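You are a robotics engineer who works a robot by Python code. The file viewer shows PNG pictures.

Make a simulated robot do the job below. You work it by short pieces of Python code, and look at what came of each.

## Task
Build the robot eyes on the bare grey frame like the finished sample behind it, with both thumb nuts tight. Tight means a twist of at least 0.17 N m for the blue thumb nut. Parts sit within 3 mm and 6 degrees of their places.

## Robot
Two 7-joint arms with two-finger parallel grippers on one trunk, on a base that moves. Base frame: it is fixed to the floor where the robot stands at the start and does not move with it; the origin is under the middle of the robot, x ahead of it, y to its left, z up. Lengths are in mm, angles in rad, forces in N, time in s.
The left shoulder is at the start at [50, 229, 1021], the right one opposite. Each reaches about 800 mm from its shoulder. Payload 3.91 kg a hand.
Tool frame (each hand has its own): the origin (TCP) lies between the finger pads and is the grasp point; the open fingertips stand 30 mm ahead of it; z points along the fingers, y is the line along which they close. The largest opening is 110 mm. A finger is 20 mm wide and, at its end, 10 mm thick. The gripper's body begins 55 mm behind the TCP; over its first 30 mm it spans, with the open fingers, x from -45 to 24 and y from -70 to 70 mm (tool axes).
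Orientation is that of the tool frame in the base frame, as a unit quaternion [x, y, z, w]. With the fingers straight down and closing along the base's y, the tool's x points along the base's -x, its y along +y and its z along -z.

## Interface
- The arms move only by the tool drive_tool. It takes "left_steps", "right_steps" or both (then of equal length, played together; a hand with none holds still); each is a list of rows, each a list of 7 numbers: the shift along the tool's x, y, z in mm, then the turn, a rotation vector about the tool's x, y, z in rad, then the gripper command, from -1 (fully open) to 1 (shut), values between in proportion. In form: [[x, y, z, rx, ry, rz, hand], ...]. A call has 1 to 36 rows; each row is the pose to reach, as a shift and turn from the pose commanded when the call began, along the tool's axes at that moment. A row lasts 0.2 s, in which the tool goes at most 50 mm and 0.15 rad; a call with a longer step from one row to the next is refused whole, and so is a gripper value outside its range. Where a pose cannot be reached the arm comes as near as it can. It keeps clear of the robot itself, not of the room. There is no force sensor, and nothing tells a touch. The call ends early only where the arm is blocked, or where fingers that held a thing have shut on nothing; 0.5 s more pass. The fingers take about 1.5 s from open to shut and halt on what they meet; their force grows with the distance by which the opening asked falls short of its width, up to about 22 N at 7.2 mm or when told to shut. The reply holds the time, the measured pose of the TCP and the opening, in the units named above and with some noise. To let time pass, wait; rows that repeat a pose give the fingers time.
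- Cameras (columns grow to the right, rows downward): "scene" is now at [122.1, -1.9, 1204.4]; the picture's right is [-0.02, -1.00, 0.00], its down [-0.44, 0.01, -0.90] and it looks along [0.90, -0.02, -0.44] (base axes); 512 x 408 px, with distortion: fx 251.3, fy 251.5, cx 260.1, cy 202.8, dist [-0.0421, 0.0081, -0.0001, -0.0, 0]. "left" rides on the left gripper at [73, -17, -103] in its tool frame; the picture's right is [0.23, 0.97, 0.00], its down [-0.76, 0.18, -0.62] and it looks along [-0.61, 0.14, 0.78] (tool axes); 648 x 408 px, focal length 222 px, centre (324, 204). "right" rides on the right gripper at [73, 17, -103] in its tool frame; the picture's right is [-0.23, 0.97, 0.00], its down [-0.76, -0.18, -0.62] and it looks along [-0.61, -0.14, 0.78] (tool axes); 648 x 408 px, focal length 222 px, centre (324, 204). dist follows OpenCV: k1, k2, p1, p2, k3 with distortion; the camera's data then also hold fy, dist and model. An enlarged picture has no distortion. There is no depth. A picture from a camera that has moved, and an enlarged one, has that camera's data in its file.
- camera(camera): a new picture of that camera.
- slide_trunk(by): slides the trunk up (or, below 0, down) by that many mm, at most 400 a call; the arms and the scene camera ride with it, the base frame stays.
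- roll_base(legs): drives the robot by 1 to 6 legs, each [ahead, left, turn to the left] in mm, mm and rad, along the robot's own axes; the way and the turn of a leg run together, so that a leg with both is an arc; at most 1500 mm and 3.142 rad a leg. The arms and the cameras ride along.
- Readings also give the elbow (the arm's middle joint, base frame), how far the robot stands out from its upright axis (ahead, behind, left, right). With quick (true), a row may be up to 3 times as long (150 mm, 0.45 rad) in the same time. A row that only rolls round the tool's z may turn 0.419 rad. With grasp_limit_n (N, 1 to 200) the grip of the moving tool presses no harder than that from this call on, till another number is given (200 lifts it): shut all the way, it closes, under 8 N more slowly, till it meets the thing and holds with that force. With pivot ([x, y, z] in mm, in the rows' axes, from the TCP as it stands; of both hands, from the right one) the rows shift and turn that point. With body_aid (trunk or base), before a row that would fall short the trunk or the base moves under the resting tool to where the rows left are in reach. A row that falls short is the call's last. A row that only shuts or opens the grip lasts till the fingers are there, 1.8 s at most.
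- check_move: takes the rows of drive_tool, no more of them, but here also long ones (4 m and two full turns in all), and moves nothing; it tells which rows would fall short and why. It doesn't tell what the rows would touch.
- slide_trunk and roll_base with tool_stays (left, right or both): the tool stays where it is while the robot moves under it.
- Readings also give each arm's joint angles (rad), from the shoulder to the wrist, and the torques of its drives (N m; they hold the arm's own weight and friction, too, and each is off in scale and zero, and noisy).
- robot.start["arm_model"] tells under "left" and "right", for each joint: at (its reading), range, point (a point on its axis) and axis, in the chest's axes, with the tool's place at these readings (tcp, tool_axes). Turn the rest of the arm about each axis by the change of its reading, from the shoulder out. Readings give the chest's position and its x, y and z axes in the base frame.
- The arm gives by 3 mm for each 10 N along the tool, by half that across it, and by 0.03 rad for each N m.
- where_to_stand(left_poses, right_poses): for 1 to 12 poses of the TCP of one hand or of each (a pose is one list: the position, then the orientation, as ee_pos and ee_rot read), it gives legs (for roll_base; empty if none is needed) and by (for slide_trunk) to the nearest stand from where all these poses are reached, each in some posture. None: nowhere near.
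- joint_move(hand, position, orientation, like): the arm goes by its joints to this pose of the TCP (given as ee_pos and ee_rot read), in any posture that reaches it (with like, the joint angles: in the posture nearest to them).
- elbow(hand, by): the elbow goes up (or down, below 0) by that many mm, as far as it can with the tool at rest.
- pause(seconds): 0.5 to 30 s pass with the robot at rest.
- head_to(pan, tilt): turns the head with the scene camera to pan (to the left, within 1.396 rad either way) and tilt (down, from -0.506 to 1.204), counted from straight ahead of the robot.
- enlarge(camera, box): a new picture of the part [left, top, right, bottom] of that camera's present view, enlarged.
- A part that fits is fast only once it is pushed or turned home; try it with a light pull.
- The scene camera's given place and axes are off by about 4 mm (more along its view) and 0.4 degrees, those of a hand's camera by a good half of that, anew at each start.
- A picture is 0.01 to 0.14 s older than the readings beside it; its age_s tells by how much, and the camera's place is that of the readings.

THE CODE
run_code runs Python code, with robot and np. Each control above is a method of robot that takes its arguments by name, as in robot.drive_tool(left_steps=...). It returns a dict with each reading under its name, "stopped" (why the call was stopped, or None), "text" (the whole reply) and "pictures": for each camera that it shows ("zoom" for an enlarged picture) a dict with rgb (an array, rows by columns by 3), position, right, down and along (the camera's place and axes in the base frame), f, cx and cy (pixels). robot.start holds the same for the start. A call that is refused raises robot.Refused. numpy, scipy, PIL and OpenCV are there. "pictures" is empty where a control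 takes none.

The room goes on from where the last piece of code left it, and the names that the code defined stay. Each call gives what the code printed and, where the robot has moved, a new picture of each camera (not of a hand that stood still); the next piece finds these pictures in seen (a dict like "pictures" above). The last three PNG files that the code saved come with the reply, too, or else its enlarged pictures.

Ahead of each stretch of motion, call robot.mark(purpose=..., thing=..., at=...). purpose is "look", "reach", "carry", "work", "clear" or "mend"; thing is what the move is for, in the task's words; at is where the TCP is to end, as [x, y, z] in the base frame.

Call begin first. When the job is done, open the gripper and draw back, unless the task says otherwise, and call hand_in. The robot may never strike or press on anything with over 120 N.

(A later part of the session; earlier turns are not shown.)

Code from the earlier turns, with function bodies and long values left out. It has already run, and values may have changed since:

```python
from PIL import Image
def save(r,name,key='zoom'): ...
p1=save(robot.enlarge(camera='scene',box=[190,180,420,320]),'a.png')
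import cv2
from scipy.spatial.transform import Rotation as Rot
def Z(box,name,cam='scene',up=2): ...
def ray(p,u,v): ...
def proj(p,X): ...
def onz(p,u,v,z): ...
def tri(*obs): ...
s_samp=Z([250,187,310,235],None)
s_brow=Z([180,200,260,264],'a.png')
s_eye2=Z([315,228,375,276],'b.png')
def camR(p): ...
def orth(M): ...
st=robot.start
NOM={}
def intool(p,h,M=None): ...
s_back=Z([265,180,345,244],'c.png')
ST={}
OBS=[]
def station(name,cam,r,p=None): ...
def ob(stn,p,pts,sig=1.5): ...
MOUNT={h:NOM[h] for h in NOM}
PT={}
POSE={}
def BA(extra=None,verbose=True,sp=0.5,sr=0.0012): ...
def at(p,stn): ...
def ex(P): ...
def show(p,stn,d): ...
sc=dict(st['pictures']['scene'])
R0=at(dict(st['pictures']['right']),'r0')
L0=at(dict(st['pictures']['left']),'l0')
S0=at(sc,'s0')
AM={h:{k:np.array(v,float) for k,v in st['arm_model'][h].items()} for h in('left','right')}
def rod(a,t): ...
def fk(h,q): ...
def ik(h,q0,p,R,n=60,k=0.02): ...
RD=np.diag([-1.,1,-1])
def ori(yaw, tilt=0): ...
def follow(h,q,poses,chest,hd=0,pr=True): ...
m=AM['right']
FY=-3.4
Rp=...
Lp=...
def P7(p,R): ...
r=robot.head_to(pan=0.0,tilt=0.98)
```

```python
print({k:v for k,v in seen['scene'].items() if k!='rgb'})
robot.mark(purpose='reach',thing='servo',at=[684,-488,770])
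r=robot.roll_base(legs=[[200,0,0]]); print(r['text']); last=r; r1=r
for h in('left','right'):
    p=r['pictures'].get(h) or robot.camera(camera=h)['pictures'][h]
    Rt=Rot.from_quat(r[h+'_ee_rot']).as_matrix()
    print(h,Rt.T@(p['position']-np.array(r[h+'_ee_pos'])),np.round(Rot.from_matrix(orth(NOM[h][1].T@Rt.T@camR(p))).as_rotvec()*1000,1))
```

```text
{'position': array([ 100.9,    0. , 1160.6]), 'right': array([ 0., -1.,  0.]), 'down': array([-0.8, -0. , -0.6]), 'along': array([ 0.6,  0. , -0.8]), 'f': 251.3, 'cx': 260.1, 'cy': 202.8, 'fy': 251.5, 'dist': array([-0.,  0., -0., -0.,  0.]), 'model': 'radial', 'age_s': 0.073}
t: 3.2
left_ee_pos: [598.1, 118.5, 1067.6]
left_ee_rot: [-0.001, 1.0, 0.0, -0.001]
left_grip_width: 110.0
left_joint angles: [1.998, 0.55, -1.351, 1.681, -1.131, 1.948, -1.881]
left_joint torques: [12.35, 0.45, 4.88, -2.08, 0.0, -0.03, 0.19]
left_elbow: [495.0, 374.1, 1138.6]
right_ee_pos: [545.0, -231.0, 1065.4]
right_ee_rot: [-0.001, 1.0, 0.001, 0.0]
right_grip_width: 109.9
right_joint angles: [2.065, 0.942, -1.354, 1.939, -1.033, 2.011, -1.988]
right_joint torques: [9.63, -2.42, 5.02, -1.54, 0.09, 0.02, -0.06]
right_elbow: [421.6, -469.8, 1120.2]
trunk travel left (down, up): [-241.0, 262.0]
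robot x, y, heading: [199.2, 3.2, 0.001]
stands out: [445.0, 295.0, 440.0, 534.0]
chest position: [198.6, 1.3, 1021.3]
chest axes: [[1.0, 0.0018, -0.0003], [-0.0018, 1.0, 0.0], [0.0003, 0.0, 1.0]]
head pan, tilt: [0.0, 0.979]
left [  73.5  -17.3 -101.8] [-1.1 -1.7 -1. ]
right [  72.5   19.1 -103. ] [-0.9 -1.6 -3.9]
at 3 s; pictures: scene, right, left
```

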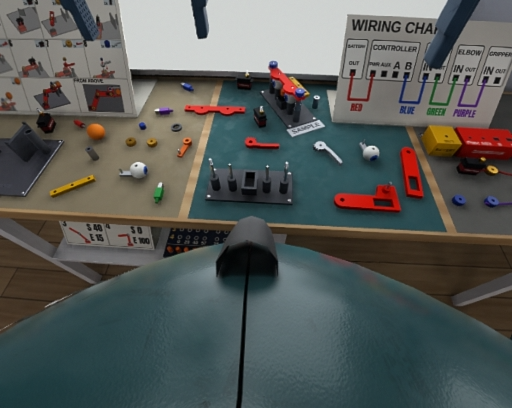

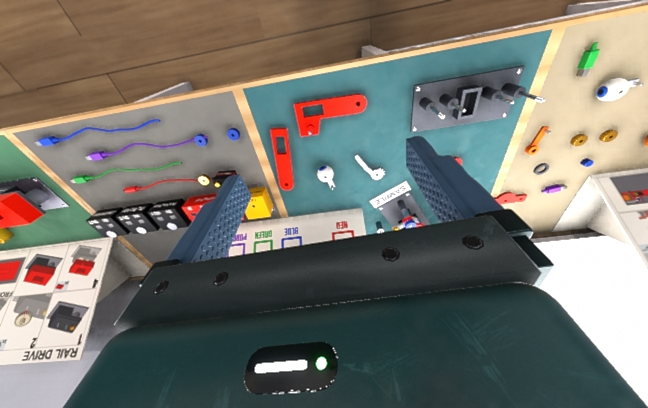

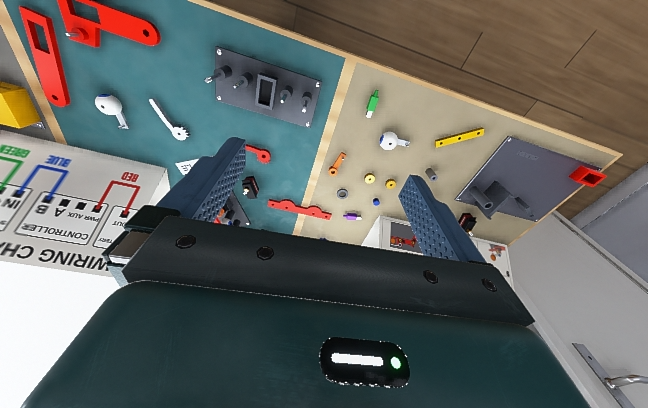

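```python
from scipy.ndimage import map_coordinates, gaussian_filter
from scipy.optimize import minimize
def newstation(name,cam,r):
    p=robot.camera(camera=cam)['pictures'][cam]
    station(name,cam,r,p); S=ST[name]; m=MOUNT[cam]
    POSE[name]=((S['pos'],S['R']),(S['pos']+S['R']@m[0],S['R']@m[1])); S['pic']=dict(p)
    return at(S['pic'],name)
def ZA(stn,Xs,name=None,pad=8,up=2,maxz=6):
    cam=ST[stn]['cam']; full=at(ST[stn]['pic'],stn); H,W=full['rgb'].shape[:2]
    uv=proj(full,np.atleast_2d(np.array(Xs,float))); lo=uv.min(0)-pad; hi=uv.max(0)+pad
    s=min(1,max((hi[0]-lo[0])/W,(hi[1]-lo[1])/H,1/maxz)); c=(lo+hi)/2; hw=np.array([W,H])*s/2
    c=np.clip(c,hw,np.array([W,H])-hw)
    p=Z(np.round(np.r_[c-hw,c+hw]),name,cam,up); p['stn']=stn
    return at(p,stn)
TH=np.linspace(0,2*np.pi,48,endpoint=False); CIR=np.c_[np.cos(TH),np.sin(TH),0*TH]
def findc(p,X,rad,sign,srch=3.0):
    # horizontal circle; sign +1 bright inside, -1 dark inside
    g=gaussian_filter(p['im'].astype(float).max(2),1.2); X=np.array(X,float)
    c=proj(p,X); E=proj(p,X+rad*CIR)-c; sc=np.linalg.norm(E,axis=1).max()/rad
    T=np.roll(E,-1,0)-np.roll(E,1,0); N=np.c_[T[:,1],-T[:,0]]; N/=np.linalg.norm(N,axis=1)[:,None]; N*=np.sign((N*E).sum(1))[:,None]
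    def f(o,k=1):
        P=np.asarray(o)[...,None,:]+c+k*E-0.5
        a=map_coordinates(g,[(P-2*N)[...,1],(P-2*N)[...,0]],order=1,mode='nearest');b=map_coordinates(g,[(P+2*N)[...,1],(P+2*N)[...,0]],order=1,mode='nearest')
        d=sign*(a-b); return (np.sign(d)*np.sqrt(abs(d))).mean(-1)
    s=np.arange(-srch*sc,srch*sc,1.5); G=np.stack(np.meshgrid(s,s),-1).reshape(-1,2); v=f(G); o=G[v.argmax()]
    so=minimize(lambda x:-f(x[:2],x[2]/20),np.r_[o,20],method='Nelder-Mead',options=dict(initial_simplex=np.r_[o,20]+np.vstack([np.zeros(3),np.eye(3)])))
    return c+so.x[:2],rad*so.x[2]/20,-so.fun,c+so.x[:2]+E*so.x[2]/20
FEAT=dict(pLL=(2.1,1),pRR=(2.1,1),pL=(1.8,1),pR=(1.8,1),scNL=(3.5,1),scNR=(3.5,1),scFL=(3.5,1),scFR=(3.5,1),jaw=(4.3,-1),armhex=(4.3,-1),arm2hex=(4.3,-1),horn_hex=(4.3,-1),horn_pin=(1.4,1),eye1=(3.2,-1),eye2=(3.2,-1),eye1_pin=(1.4,1),eye2_pin=(1.4,1),sp1=(3.3,-1),sp2=(3.3,-1),link1=(3,-1),link2=(3,-1),link3=(3,-1),brass1=(3.1,-1),brass2=(3.1,-1),brass3=(3.1,-1),nut1=(3.3,-1),nut2=(3.3,-1),b1=(3.4,-1),b2=(3.4,-1),b3=(3.4,-1),b4=(3.4,-1),shaft=(3.2,1),sNR=(3.5,1),sFR=(3.5,1))
for k,v in dict(pRR=(620.7,-53.8,812.6),scNR=(594.2,-65,726.7),scFL=(678.6,99.9,726.7),arm2hex=(734.3,-362.2,730),eye2=(723.7,-265.9,749.5),eye2_pin=(765.6,-258.9,739),sp2=(918,-159.2,751.5),link2=(635.8,411.1,728),link3=(617.3,442.2,728),nut2=(591.8,-499.2,731),b1=(907.9,193.5,728),b2=(906,157.8,728),b3=(901,86,728),b4=(898.5,50.3,728),sNR=(830.6,-81.9,726.7),sFR=(860.9,-149.3,726.7)).items(): PT.setdefault(k,np.array(v,float))
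def survey(stn,keys,name,srch=3.0,cols=8):
    tiles=[];out={}
    for k in keys:
        p=ZA(stn,PT[k]); uv,rad,s,E=findc(p,PT[k],*FEAT[k],srch=srch); out[k]=(p,uv,rad,s)
        ob(stn,p,{k:uv},1.0)
        w=int(max(40,1.6*np.abs(E-uv).max())); M=np.array([[75/w,0,75-(uv[0]-.5)*75/w],[0,75/w,75-(uv[1]-.5)*75/w]])
        t=cv2.warpAffine(p['im'],M,(150,150),flags=cv2.INTER_CUBIC)
        for e in E[::4]: cv2.circle(t,tuple(np.round((e-uv)*75/w+75).astype(int).tolist()),1,(0,255,0),-1)
        cv2.putText(t,'%s %.2f %.0f'%(k,rad,s),(2,12),0,.42,(255,0,255),1); tiles.append(t)
    while len(tiles)%cols and len(tiles)>cols: tiles.append(tiles[0]*0)
    Image.fromarray(np.vstack([np.hstack(tiles[i:i+cols]) for i in range(0,len(tiles),cols)])).save(name)
    return out
def drop(stn,*keys): OBS[:]=[o for o in OBS if not(o[0]==stn and o[1] in keys)]
newstation('s1','scene',r1);newstation('l1','left',r1);newstation('r1','right',r1)
for s in('s0','s1'): ST[s].update(sp=1.0,sr=0.002)
o1=survey('l1','pLL pL pR pRR scNL scNR scFL scFR jaw armhex arm2hex horn_hex horn_pin eye1 eye1_pin eye2 sp1 link1 link2 link3 brass1 brass2 b1 b2 b3 b4'.split(),'a.png',4)
o2=survey('r1','pLL pL pR pRR scNL scNR scFL scFR armhex arm2hex horn_hex eye2 eye2_pin nut1 nut2 brass3 sp2 sNR sFR brass1 brass2'.split(),'b.png',4)
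o3=survey('s1','pLL pL pR pRR scNL scNR scFR jaw armhex arm2hex horn_hex eye1 eye2 sp1 sp2 link1 link2 link3 brass1 brass2 brass3 nut1 nut2 b1 b2 b3 b4 sNR sFR'.split(),'c.png',5)
```

```text
at 3 s; pictures: a.png, b.png, c.png
```

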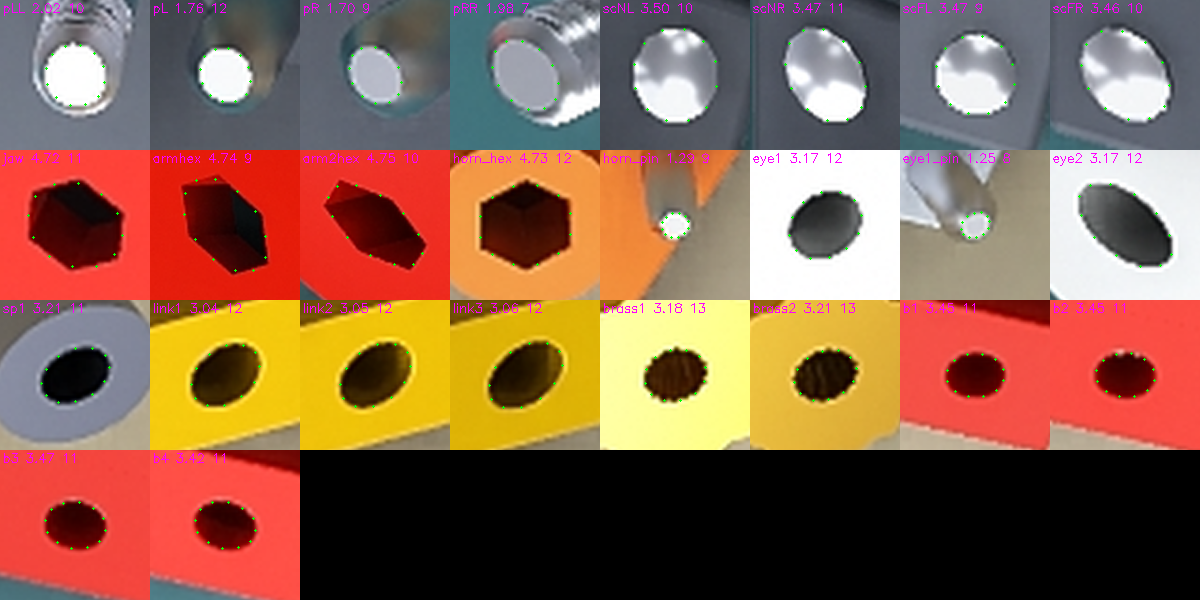

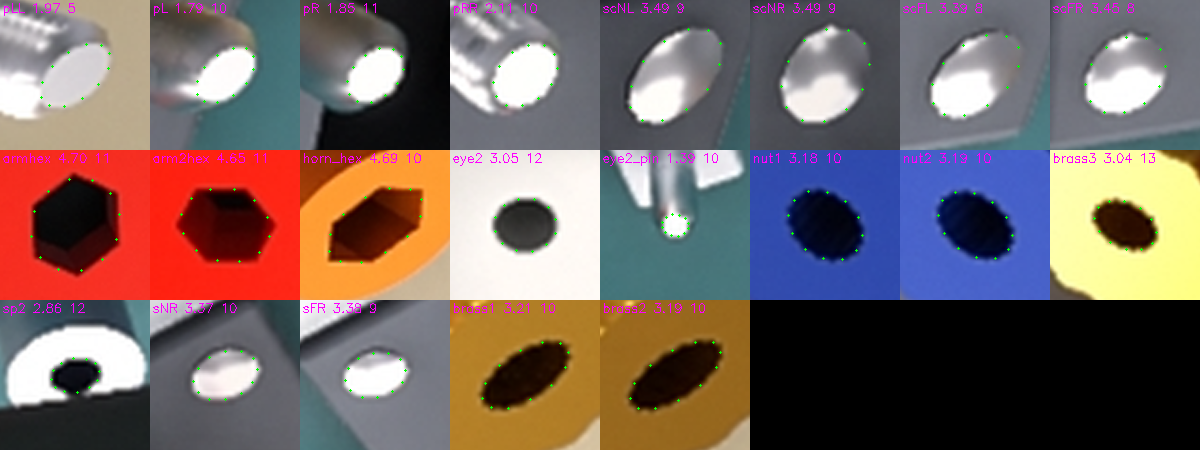

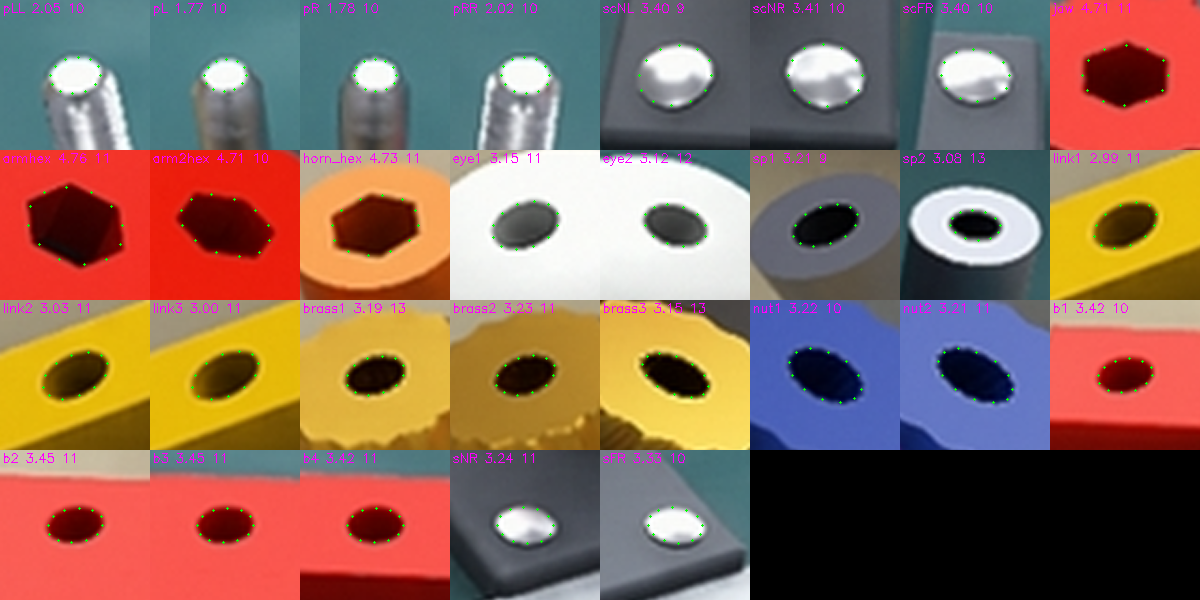

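```python
np.set_printoptions(precision=2,suppress=True,linewidth=170)
ob('s0',s_brow,dict(b3=(639,327),b4=(765,330)),2); ob('s0',s_back,dict(sp2=(412,467),sNR=(166,719),sFR=(403,653)));ob('s0',s_eye2,dict(eye2=(477,361),eye2_pin=(359,270),arm2hex=(970,405)))
def ex(P):
    r=[]
    def same(keys,s):
        z=[P[k][2] for k in keys if k in P]
        if len(z)>1: r.extend((np.array(z)-np.mean(z))/s)
    for ks in ('brass1 brass2 brass3','oNL oNR oFL oFR iNL iNR iFL iFR','pL pR','pLL pRR','scNL scNR scFL scFR sNR sFR','sv_bNL sv_bNR','sv_tNL sv_tNR','nut1 nut2','sp1 sp2','eye1 eye2','link1 link2 link3','b1 b2 b3 b4'): same(ks.split(),.15)
    return r
BA(ex)
print('; '.join('%s %s'%(k,v) for k,v in PT.items()))
d=lambda a,b: round(float(np.linalg.norm((PT[a]-PT[b])[:2])),2)
print(d('pLL','pRR'),d('pL','pR'),d('b1','b4'),d('b2','b3'),d('link1','link3'),d('eye1','eye1_pin'),d('eye2','eye2_pin'),d('horn_hex','horn_pin'),d('scNL','scNR'),d('scNL','scFL'))
l_pk=ZA('l1',[PT[k] for k in('oNL','oFR','oNR','oFL')],'a.png')
s_sv=ZA('s1',[PT[k] for k in('shaft','sv_bNL','sv_bNR')],'b.png')
s_ch=ZA('s1',[(854,-198,720),(900,-200,970),(980,-30,800)],'c.png')
```

```text
left [ 1.64 -3.54 -0.5 ] [-0.19 -0.17  0.05] sd [0.45 0.3  0.78] [0.09 0.07 0.07]
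right [1.   1.77 0.43] [-0.15  0.07 -0.05] sd [0.47 0.29 0.79]
scene [3.41 0.74 3.7 ] [0.07 0.16 0.07] sd [0.91 0.92 1.08] finger [ 9.47  0.86 29.62] rms 0.2561817775837299
bad []
pLL [630.43  90.06 812.34]; pL [628.31  54.08 800.28]; pR [623.86 -17.88 800.29]; scNL [606.38 104.56 725.91]; scFR [669.98 -69.88 725.86]; oNL [612.09  34.26 746.6 ]; oNR [610.2    3.61 746.58]; oFL [662.78  31.23 746.59]; oFR [661.2    0.43 746.57]; iNL [617.11  28.91 746.59]; iNR [615.82   8.46 746.59]; iFL [657.56  26.56 746.59]; iFR [656.28   5.94 746.59]; jaw [769.46  19.06 729.2 ]; armhex [ 596.1  -175.22  729.15]; horn_hex [772.46 176.05 731.31]; horn_pin [732.05 187.55 738.97]; eye1 [672.8  268.24 749.16]; eye1_pin [673.21 310.27 738.96]; sp1 [724.68 394.56 751.33]; link1 [654.71 380.09 728.12]; brass1 [771.75 265.09 730.29]; brass2 [775.11 320.11 730.28]; nut1 [ 597.36 -429.69  730.2 ]; shaft [ 682.15 -499.25  763.99]; brass3 [ 681.97 -547.82  730.27]; sv_bNL [ 677.06 -468.75  720.38]; sv_bNR [ 671.23 -507.4   720.39]; sv_tNL [ 677.18 -468.4   755.16]; sv_tNR [ 671.14 -507.38  755.18]; pRR [621.63 -53.88 812.36]; scNR [595.94 -65.33 725.87]; scFL [680.39 100.   725.84]; arm2hex [ 737.16 -364.06  729.09]; eye2 [ 725.77 -266.96  749.17]; eye2_pin [ 767.18 -259.68  739.17]; sp2 [ 922.91 -160.15  751.32]; link2 [636.37 411.13 728.12]; link3 [618.04 442.17 728.12]; nut2 [ 593.82 -501.32  730.2 ]; b1 [911.82 193.98 727.12]; b2 [909.49 157.98 727.11]; b3 [904.87  86.11 727.13]; b4 [902.46  50.15 727.12]; sNR [833.94 -82.62 725.85]; sFR [ 864.77 -150.17  725.86]
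144.21 72.1 144.13 72.01 72.1 42.04 42.04 42.01 170.22 74.15
at 3 s; pictures: a.png, b.png, c.png
```

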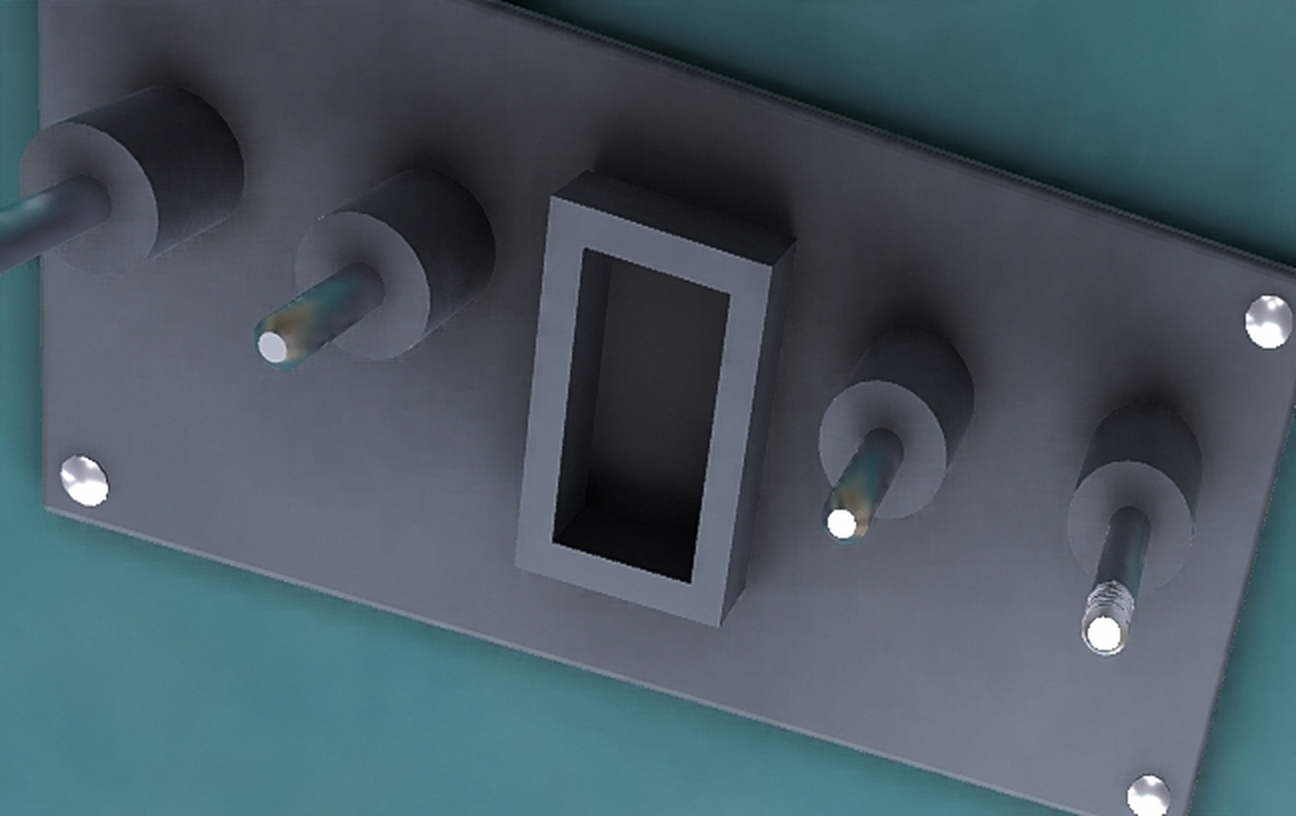

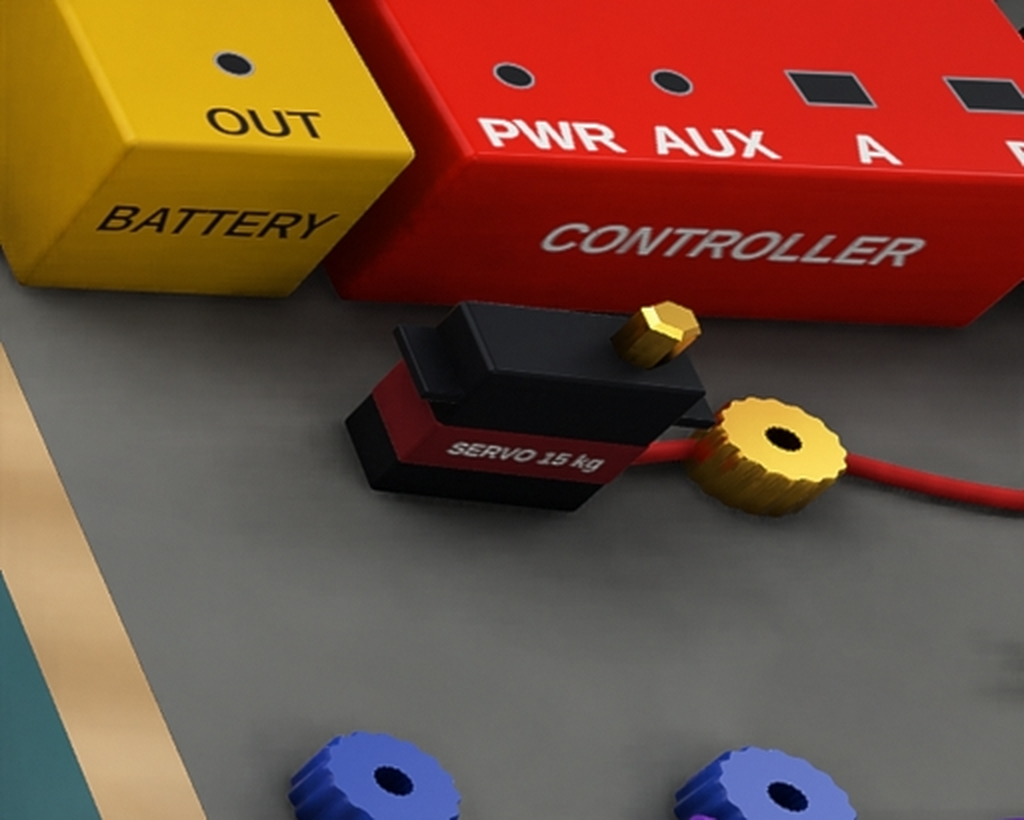

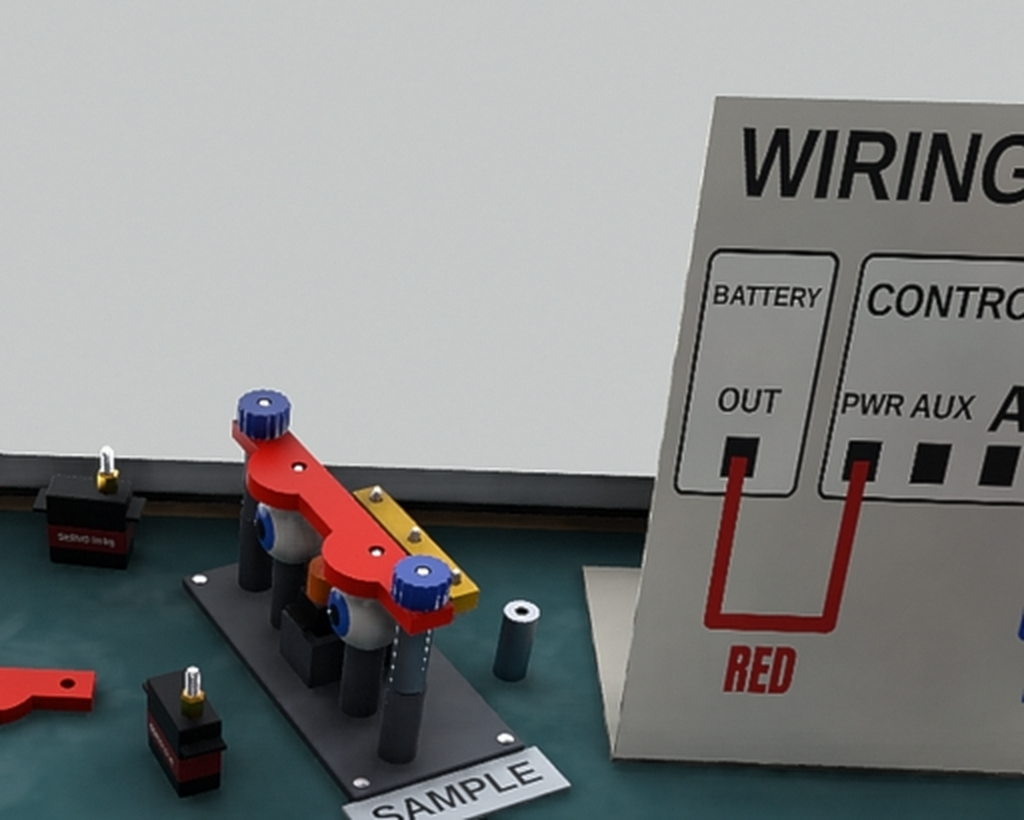

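```python
from scipy.interpolate import PchipInterpolator
from scipy.ndimage import gaussian_filter1d
ob('l1',l_pk,dict(oNL=(771,265),oNR=(551,196),oFL=(720,627),oFR=(515,567),iNL=(730,294),iNR=(584,248),iFL=(691,583),iFR=(552,542)))
ob('s1',s_sv,dict(shaft=(668,320),sv_bNL=(371,489),sv_bNR=(574,511),sv_tNL=(494,372),sv_tNR=(705,393)),2)
ob('s1',s_ch,dict(chartNL=(613,757),chartfoot=(583,567),sLL=(264,402),sRR=(423,571),sk1=(376,490),sk3=(456,572),chartTL=(715,96)))
ob('s0',s_back,dict(chartNL=(584,685),chartfoot=(516,417))); ob('s0',s_samp,dict(sLL=(240,126),sRR=(574,402),sk1=(483,283),sk3=(654,421))); ob('s0',p1,dict(chartTL=(267,15.5)),1)
BA(ex,False)
print({k:PT[k] for k in 'iNL iNR iFL iFR shaft sv_tNL sv_tNR chartNL chartTL chartfoot sLL sRR sk1 sk3'.split()})
az=lambda v: float(np.degrees(np.arctan2(v[1],v[0])))
q=at(s_sv,'s1'); print('hex',[round(az(onz(q,*uv,764)-PT['shaft'])) for uv in((637,312),(664,301),(692,310),(699,329),(671,340),(643,330))],'servo axis',az(PT['sv_tNL']-PT['sv_tNR']),'row',az(PT['pLL']-PT['pRR']),'horn',az(PT['horn_pin']-PT['horn_hex']))
# commanded state: x,y,z,yaw,tilt,width
CMD={h:np.r_[POSE[h[0]+'1'][0][0],0.1,0,110.] for h in('left','right')}; print(CMD)
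def dense(h,wps,rnd=12):
    W=np.array([CMD[h]]+[list(w) for w in wps],float)
    L=np.maximum(np.linalg.norm(np.diff(W[:,:3],axis=0),axis=1),np.linalg.norm(np.diff(W[:,3:5],axis=0),axis=1)*np.pi/180*333); L=np.maximum(L,.2)
    s=np.r_[0,np.cumsum(L)]; u=np.linspace(0,s[-1],1500)
    D=np.stack([np.interp(u,s,W[:,i]) for i in range(6)],1)
    if len(wps)>1 and rnd:
        E=np.vstack([2*D[0]-D[:0:-1],D,2*D[-1]-D[-2::-1]]); D=gaussian_filter1d(E,rnd/u[1],axis=0)[1499:2999]
    return u,D
def timing(S,n,vmax,a0,a1):
    i=np.arange(n); best=np.minimum(np.minimum(a0*(i+1),a1*(n-i)**1.5),vmax)
    return np.cumsum(best)/best.sum()*S,best.sum()>=S
def plan(paths,vmax=46,a0=16,a1=5,rnd=12,n=None):
    DD={h:dense(h,w,rnd) for h,w in paths.items()}
    if n is None:
        n=1
        while not all(timing(u[-1],n,vmax,a0,a1)[1] for u,D in DD.values()): n+=1
    out={}
    for h,(u,D) in DD.items():
        s=timing(u[-1],n,vmax,a0,a1)[0]; out[h]=np.stack([np.interp(s,u,D[:,i]) for i in range(6)],1)
    return out
def torows(h,X):
    R0=ori(*CMD[h][3:5]); 
    return [[round(float(v),4) for v in np.r_[R0.T@(x[:3]-CMD[h][:3]),Rot.from_matrix(R0.T@ori(*x[3:5])).as_rotvec(),np.clip(1-x[5]/55,-1,1)]] for x in X]
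def brief(r,hs):
    print('t',r['t'],'stopped',r['stopped'])
    for h in hs:
        e=Rot.from_matrix(Rot.from_quat(r[h+'_ee_rot']).as_matrix()@ori(*CMD[h][3:5]).T).as_rotvec()
        print(' ',h,r[h+'_ee_pos'],'err',np.array(r[h+'_ee_pos'])-CMD[h][:3],np.degrees(e),'w',r[h+'_grip_width'],'\n   q',r[h+'_joint angles'],'tau',r[h+'_joint torques'])
LOG=[]
def run(X,check=False,**kw):
    global last
    rows={h+'_steps':torows(h,np.array(x,float)) for h,x in X.items()}
    if check: print(len(list(X.values())[0]),'rows:',robot.check_move(**rows)['text']); return
    r=robot.drive_tool(**rows,**kw); last=r; LOG.append({k:v for k,v in r.items() if k!='pictures'})
    for h,x in X.items(): CMD[h]=np.array(x[-1],float)
    brief(r,X)
    extra=[l for l in r['text'].split('\n') if l.split(':')[0] not in st]
    if r['stopped'] or extra: print('!!',extra)
    return r
def go(check=False,kw={},**k):
    paths={h:k.pop(h) for h in('left','right') if h in k}
    return run(plan(paths,**k),check,**kw)
U=lambda a: np.array([np.cos(np.radians(a)),np.sin(np.radians(a)),0])
TZ=719.2
sa=az(PT['sv_tNL']-PT['sv_tNR']); svc=PT['shaft']+10*U(sa); ha=az(PT['horn_pin']-PT['horn_hex']); hc=PT['horn_hex']
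pr=[[svc[0]-5,svc[1]+10,870,sa-180+4,0,46],[svc[0],svc[1],808,sa-180,0,42]]
pl=[[hc[0]-8,hc[1],850,ha-6,0,46],[hc[0],hc[1],790,ha,0,42]]
go(check=True,right=pr,left=pl)
```

```text
{'iNL': array([616.54,  28.96, 747.16]), 'iNR': array([615.35,   8.51, 747.14]), 'iFL': array([657.  ,  26.61, 747.15]), 'iFR': array([655.82,   5.95, 747.13]), 'shaft': array([ 683.4 , -500.13,  762.95]), 'sv_tNL': array([ 677.39, -468.64,  754.98]), 'sv_tNR': array([ 671.57, -507.52,  754.96]), 'chartNL': array([ 867.38, -201.91,  713.06]), 'chartTL': array([ 992.  , -210.82,  926.83]), 'chartfoot': array([1006.52, -207.88,  721.65]), 'sLL': array([991.51, -40.46, 810.74]), 'sRR': array([ 854.79, -100.  ,  813.28]), 'sk1': array([975.16, -93.97, 779.24]), 'sk3': array([ 904.07, -123.16,  782.33])}
hex [80, -6, -70, -135, 150, 115] servo axis 81.48608316062167 row 86.5047127465704 horn 164.11167031064423
{'left': array([ 598.  ,  118.13, 1067.68,    0.1 ,    0.  ,  110.  ]), 'right': array([ 545.02, -230.85, 1065.35,    0.1 ,    0.  ,  110.  ])}
25 rows: every row is in reach
at 3 s; pictures: scene
```

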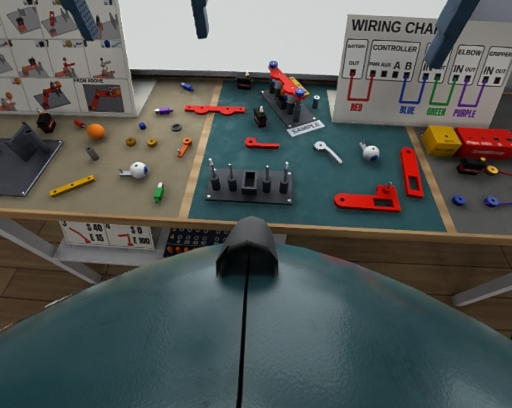

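```python
robot.mark(purpose='reach',thing='servo',at=[float(svc[0]),float(svc[1]),773])
r=go(right=pr,left=pl)
newstation('r2','right',r);newstation('l2','left',r);newstation('s2','scene',r); ST['s2'].update(sp=1.0,sr=0.002)
r_sv=ZA('r2',[svc+[a,b,c] for a in(-14,14) for b in(-28,28) for c in(0,-44)],'a.png')
l_h=ZA('l2',[hc+[14,14,0],hc+[14,-14,-12],PT['horn_pin']+[-10,8,0]],'b.png')
s_g=ZA('s2',[CMD['left'][:3]+[0,90,-30],CMD['left'][:3]+[0,-90,230]],'c.png')
```

```text
t 8.6 stopped None
  left [772.6, 175.3, 790.2] err [ 0.06 -0.75  0.2 ] [ 0.08 -0.24  0.02] w 41.8 
   q [1.752, 0.421, -2.054, 1.185, -1.251, 1.264, 0.396] tau [17.1, 0.84, 4.82, -1.89, -0.11, -0.02, 0.19]
  right [684.6, -490.0, 808.0] err [-0.28  0.24 -0.  ] [0.09 0.07 0.08] w 43.6 
   q [1.691, 1.173, -1.822, 1.306, -1.487, 1.45, -1.3] tau [11.88, -1.35, 6.16, 0.67, 0.09, 0.04, -0.03]
!! ["left joints allow a turn about the tool's z of: [3.316, -2.793]", "right joints allow a turn about the tool's z of: [4.189, -1.571]"]
at 9 s; pictures: scene, right, left, a.png, b.png, c.png
```

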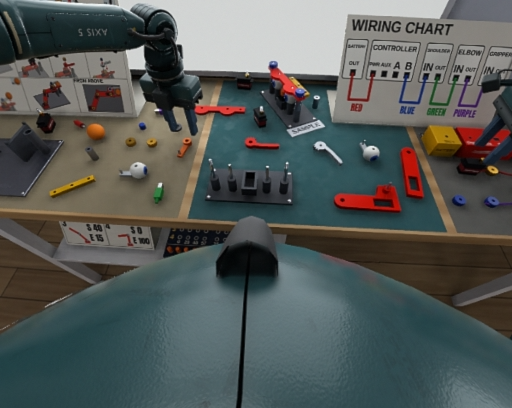

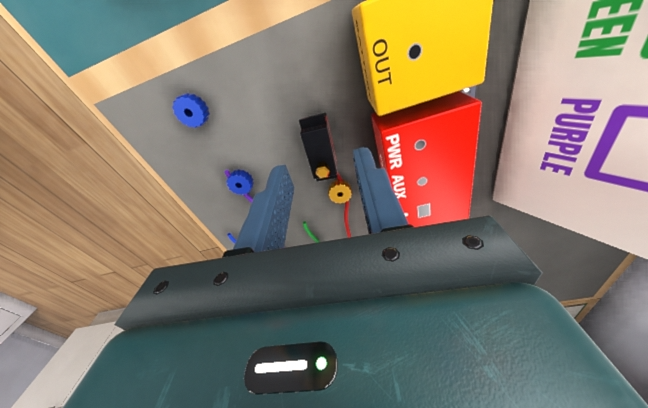

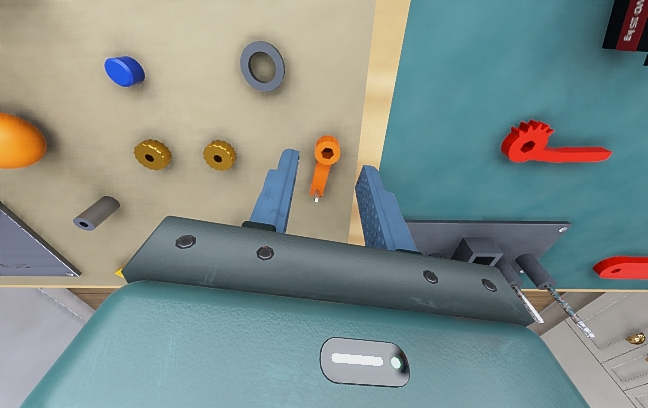

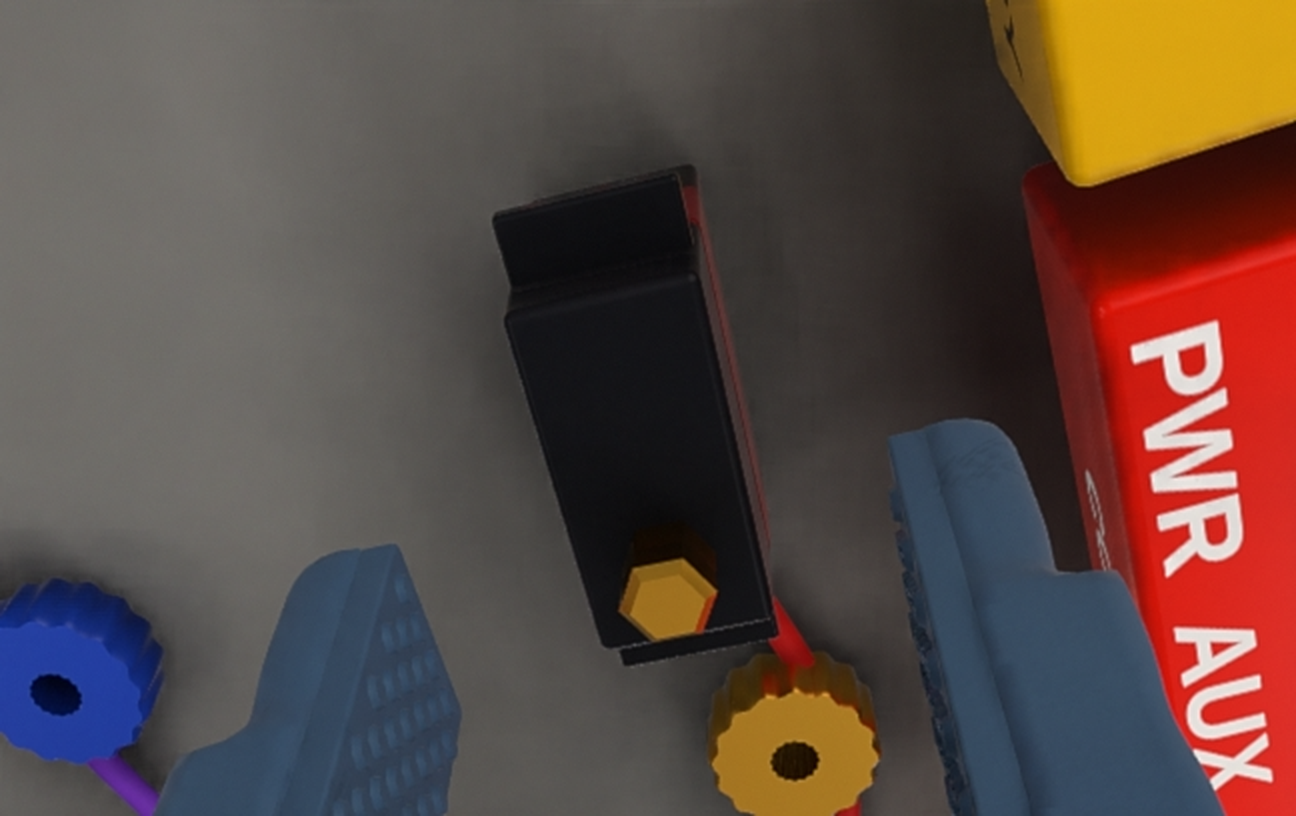

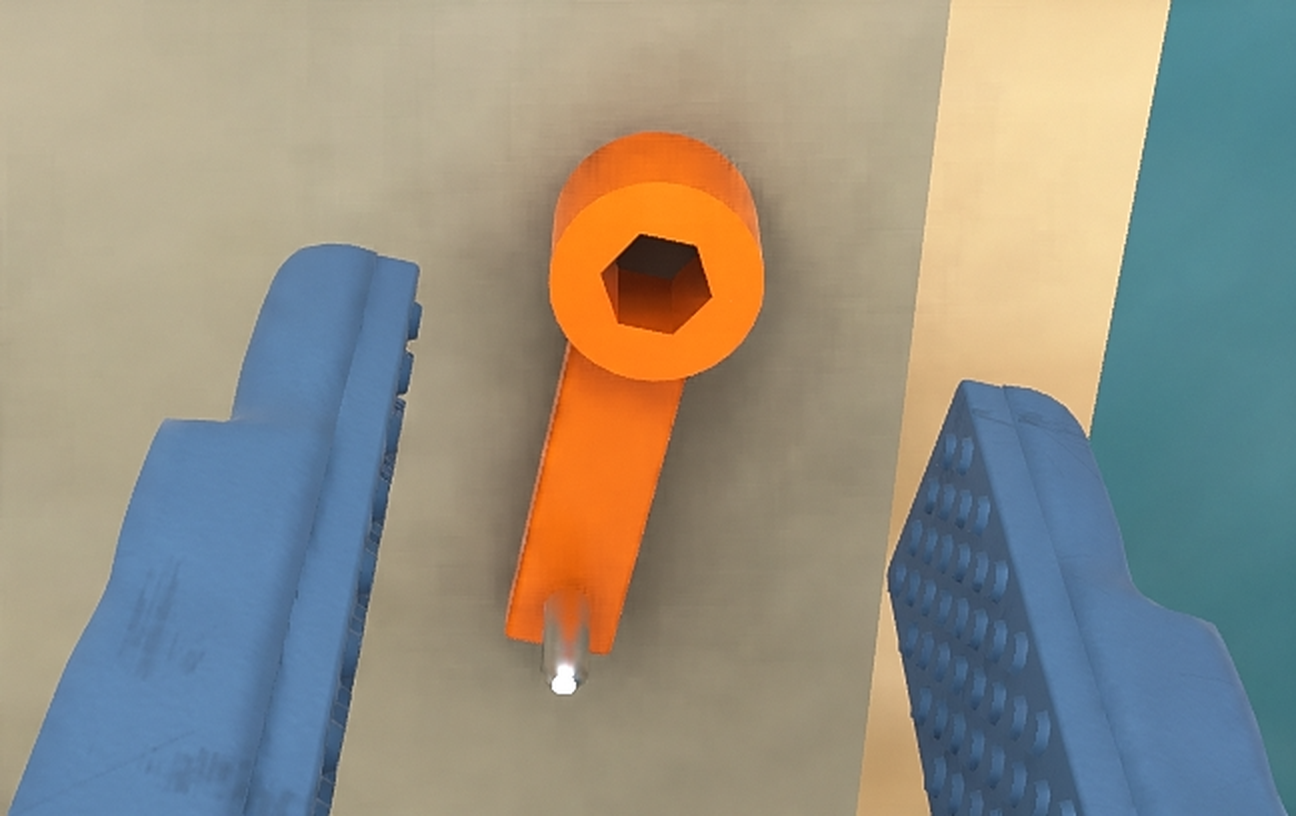

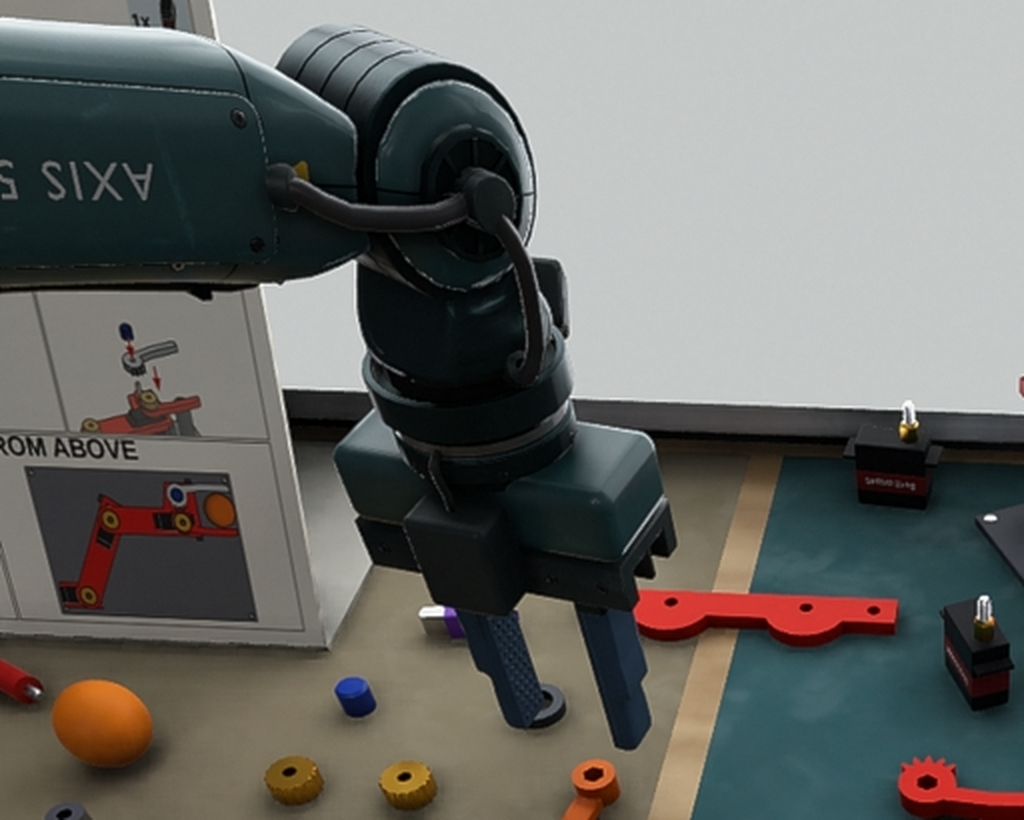

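```python
FEAT.update(pLL=(2.03,1),pRR=(2.03,1),pL=(1.76,1),pR=(1.76,1),jaw=(4.72,-1),armhex=(4.72,-1),arm2hex=(4.72,-1),horn_hex=(4.72,-1),horn_pin=(1.25,1),eye1_pin=(1.25,1),eye2_pin=(1.25,1),nut1=(3.2,-1),nut2=(3.2,-1),sp1=(3.2,-1),sp2=(3.2,-1),brass1=(3.2,-1),brass2=(3.2,-1),brass3=(3.2,-1),shaft=(4.5,1))
o=survey('l2','brass1 brass2 sp1 horn_hex jaw armhex scFR pR pRR'.split(),'a.png',2.5,9)
o=survey('r2','nut1 nut2 brass3'.split(),'b.png',2.5)
ob('l2',l_h,{'F+-@l2':(418,263),'F++@l2':(963,380),'F-+@l2':(888,573)},4); ob('l2',l_h,dict(horn_pin=(564,685)))
ob('r2',r_sv,{'F+-@r2':(397,544),'F--@r2':(462,713),'F++@r2':(890,437)},4); ob('r2',r_sv,dict(shaft=(668,603)),2)
drop('s1','chartNL','chartTL','chartfoot','shaft')
BA(ex)
print('; '.join('%s %s'%(k,PT[k]) for k in 'pLL pL pR pRR scNL iNL iNR iFL iFR shaft horn_hex horn_pin nut1 brass1 eye1 b1 link1 sp1'.split()))
for s in('l2','r2'): print(s,POSE[s][0][0],ST[s]['pos'])
q=at(r_sv,'r2'); c=np.array([onz(q,*uv,754.9) for uv in((504,316),(697,274),(778,634),(603,650))]); print(c,c.mean(0))
q=intool(l_h,'left',MOUNT)
for uv in((163,420),(232,420),(110,580),(10,815),(418,263)):
    o_,d_=ray(q,*uv); print('finger outline',o_+d_*(9-o_[0])/d_[0])
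```

```text
left [ 2.17 -3.58 -1.22] [-0.22 -0.19  0.11] sd [0.31 0.21 0.58] [0.06 0.05 0.05]
right [1.51 1.67 0.08] [-0.19  0.11 -0.01] sd [0.33 0.23 0.57]
scene [3.56 1.24 3.07] [0.17 0.15 0.09] sd [0.87 0.88 0.91] finger [ 9.57  1.09 29.65] rms 0.7033499905243376
bad [('s0', 'pRR', array([-1. ,  2.5])), ('l1', 'pRR', array([5.6, 0. ])), ('s1', 'pRR', array([-2.3,  2.7])), ('l2', 'pR', array([-5.8,  1.3])), ('l2', 'pRR', array([7.3, 0.7]))]
pLL [630.12  90.02 813.09]; pL [627.9   53.95 801.29]; pR [623.57 -18.17 801.25]; pRR [621.29 -53.68 812.47]; scNL [605.93 104.33 727.31]; iNL [615.99  28.85 748.43]; iNR [614.79   8.4  748.41]; iFL [656.43  26.48 748.42]; iFR [655.24   5.83 748.41]; shaft [ 681.59 -498.81  765.15]; horn_hex [771.83 175.78 732.83]; horn_pin [731.27 187.18 740.76]; nut1 [ 596.7  -429.04  731.6 ]; brass1 [771.13 264.67 731.89]; eye1 [672.31 267.87 750.61]; b1 [910.4  193.42 729.35]; link1 [654.42 379.79 729.34]; sp1 [724.19 394.06 752.94]
l2 [772.6  175.18 790.23] [772.6 175.3 790.2]
r2 [ 684.75 -489.66  807.55] [ 684.6 -490.   808. ]
[[ 676.33 -468.39  754.9 ]
 [ 695.48 -471.49  754.9 ]
 [ 689.29 -512.79  754.9 ]
 [ 670.14 -507.51  754.9 ]] [ 682.81 -490.04  754.9 ]
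finger outline [  9.  -36.    1.5]
finger outline [  9.   -31.86   3.12]
finger outline [  9.   -35.57 -16.32]
finger outline [  9.   -36.08 -36.41]
finger outline [  9.   -22.08  31.01]
at 9 s; pictures: a.png, b.png
```

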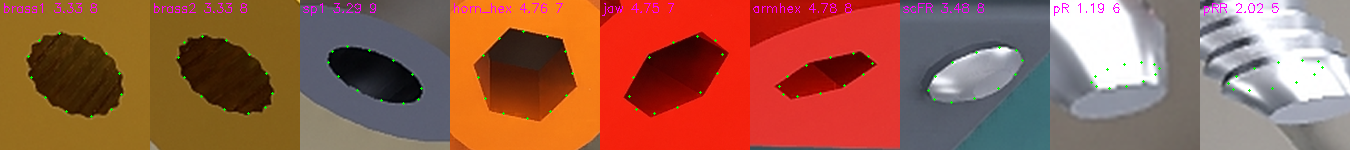

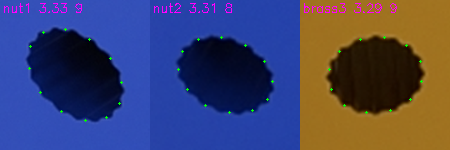

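```python
drop('l2','pR','pRR')
ex0=ex
def ex(P):
    r=ex0(P)
    for a,b,L in(('pLL','pRR',144),('pL','pR',72),('b1','b4',144),('link1','link3',72),('scNL','scNR',170),('scFL','scFR',170)): r.append((np.linalg.norm(P[a]-P[b])-L)/.05)
    r+=list(((P['pLL']+P['pRR']-P['pL']-P['pR'])/2)[:2]/.05)
    return r
BA(ex)
print('; '.join('%s %s'%(k,PT[k]) for k in 'pLL pL pR pRR scNL iNL iNR iFL iFR shaft sv_tNL sv_bNL horn_hex horn_pin nut1 brass1 eye1 b1 link1 sp1'.split()))
for s in ST: print(s,POSE[s][0][0]-ST[s]['pos'],1000*Rot.from_matrix(POSE[s][0][1]@ST[s]['R'].T).as_rotvec())
q=at(r_sv,'r2'); c=np.array([onz(q,*uv,PT['brass1'][2]+25.6) for uv in((504,316),(697,274),(778,634),(603,650))]); print(c,c.mean(0))
```

```text
left [ 1.9  -3.52 -0.94] [-0.18 -0.19  0.1 ] sd [0.3  0.2  0.57] [0.06 0.05 0.05]
right [1.37 1.77 0.05] [-0.15  0.08 -0.03] sd [0.32 0.23 0.56]
scene [3.27 0.62 3.3 ] [0.09 0.18 0.09] sd [0.86 0.88 0.88] finger [ 9.55  1.05 29.66] rms 0.27732211494846304
bad []
pLL [629.87  89.86 813.31]; pL [627.71  53.92 801.28]; pR [623.23 -17.94 801.28]; pRR [621.05 -53.88 813.31]; scNL [605.84 104.36 727.01]; iNL [615.89  28.84 748.22]; iNR [614.7    8.41 748.2 ]; iFL [656.31  26.48 748.21]; iFR [655.11   5.84 748.2 ]; shaft [ 681.6  -499.06  764.81]; sv_tNL [ 676.39 -468.1   756.13]; sv_bNL [ 676.94 -468.74  720.76]; horn_hex [771.76 175.71 732.4 ]; horn_pin [731.23 187.1  740.29]; nut1 [ 596.57 -429.13  731.39]; brass1 [771.02 264.57 731.47]; eye1 [672.26 267.8  750.22]; b1 [910.92 193.55 728.26]; link1 [654.24 379.52 729.22]; sp1 [724.05 393.85 752.52]
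s0 [ 0.64 -0.21  0.05] [ 0.07  0.1  -0.1 ]
l0 [ 0.07  0.4  -0.25] [0.15 0.3  0.53]
r0 [ 0.14 -0.12  0.5 ] [-0.13 -0.77 -0.17]
s1 [-0.56  0.01  0.17] [-0.15 -0.23 -0.12]
l1 [-0.26 -0.54  0.2 ] [-0.47 -0.73 -0.17]
r1 [-0.15  0.27  0.08] [-0.13  0.37  0.16]
r2 [ 0.2   0.26 -0.44] [ 0.12 -0.16  0.19]
l2 [-0.02 -0.24 -0.13] [-0.59  0.01 -0.9 ]
s2 [0. 0. 0.] [0. 0. 0.]
[[ 676.92 -467.8   757.07]
 [ 695.81 -470.86  757.07]
 [ 689.71 -511.57  757.07]
 [ 670.83 -506.36  757.07]] [ 683.31 -489.15  757.07]
at 9 s; pictures: none, as the robot has not moved
```

```python
TZ=720.3
def grip(h,w,**kw):
    x=CMD[h].copy(); x[5]=w; return run({h:[x]},**kw)
r=go(right=[[683.2,-489.5,775.2,sa-180,0,34]])
r=grip('right',0)
newstation('r3','right',r)
r_sv3=ZA('r3',[svc+[a,b,c] for a in(-14,14) for b in(-28,28) for c in(0,-44)],'a.png',pad=3)
o=survey('r3','nut1 nut2 brass3'.split(),'b.png',2.5)
```

```text
t 9.5 stopped None
  right [684.6, -488.4, 774.5] err [ 1.4  1.1 -0.7] [0.09 0.07 0.08] w 34.5 
   q [1.665, 1.159, -1.894, 1.297, -1.466, 1.354, -1.302] tau [11.23, -1.9, 5.98, 0.02, 0.1, 0.0, -0.08]
!! ["right joints allow a turn about the tool's z of: [4.189, -1.571]"]
t 10.5 stopped None
  right [684.8, -488.8, 776.9] err [1.6 0.7 1.7] [0.09 0.07 0.08] w 18.9 
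   q [1.665, 1.159, -1.892, 1.297, -1.466, 1.356, -1.302] tau [10.68, -1.03, 5.55, 0.18, 0.1, 0.08, -0.06]
!! ["right joints allow a turn about the tool's z of: [4.189, -1.571]"]
at 10 s; pictures: scene, right, a.png, b.png
```

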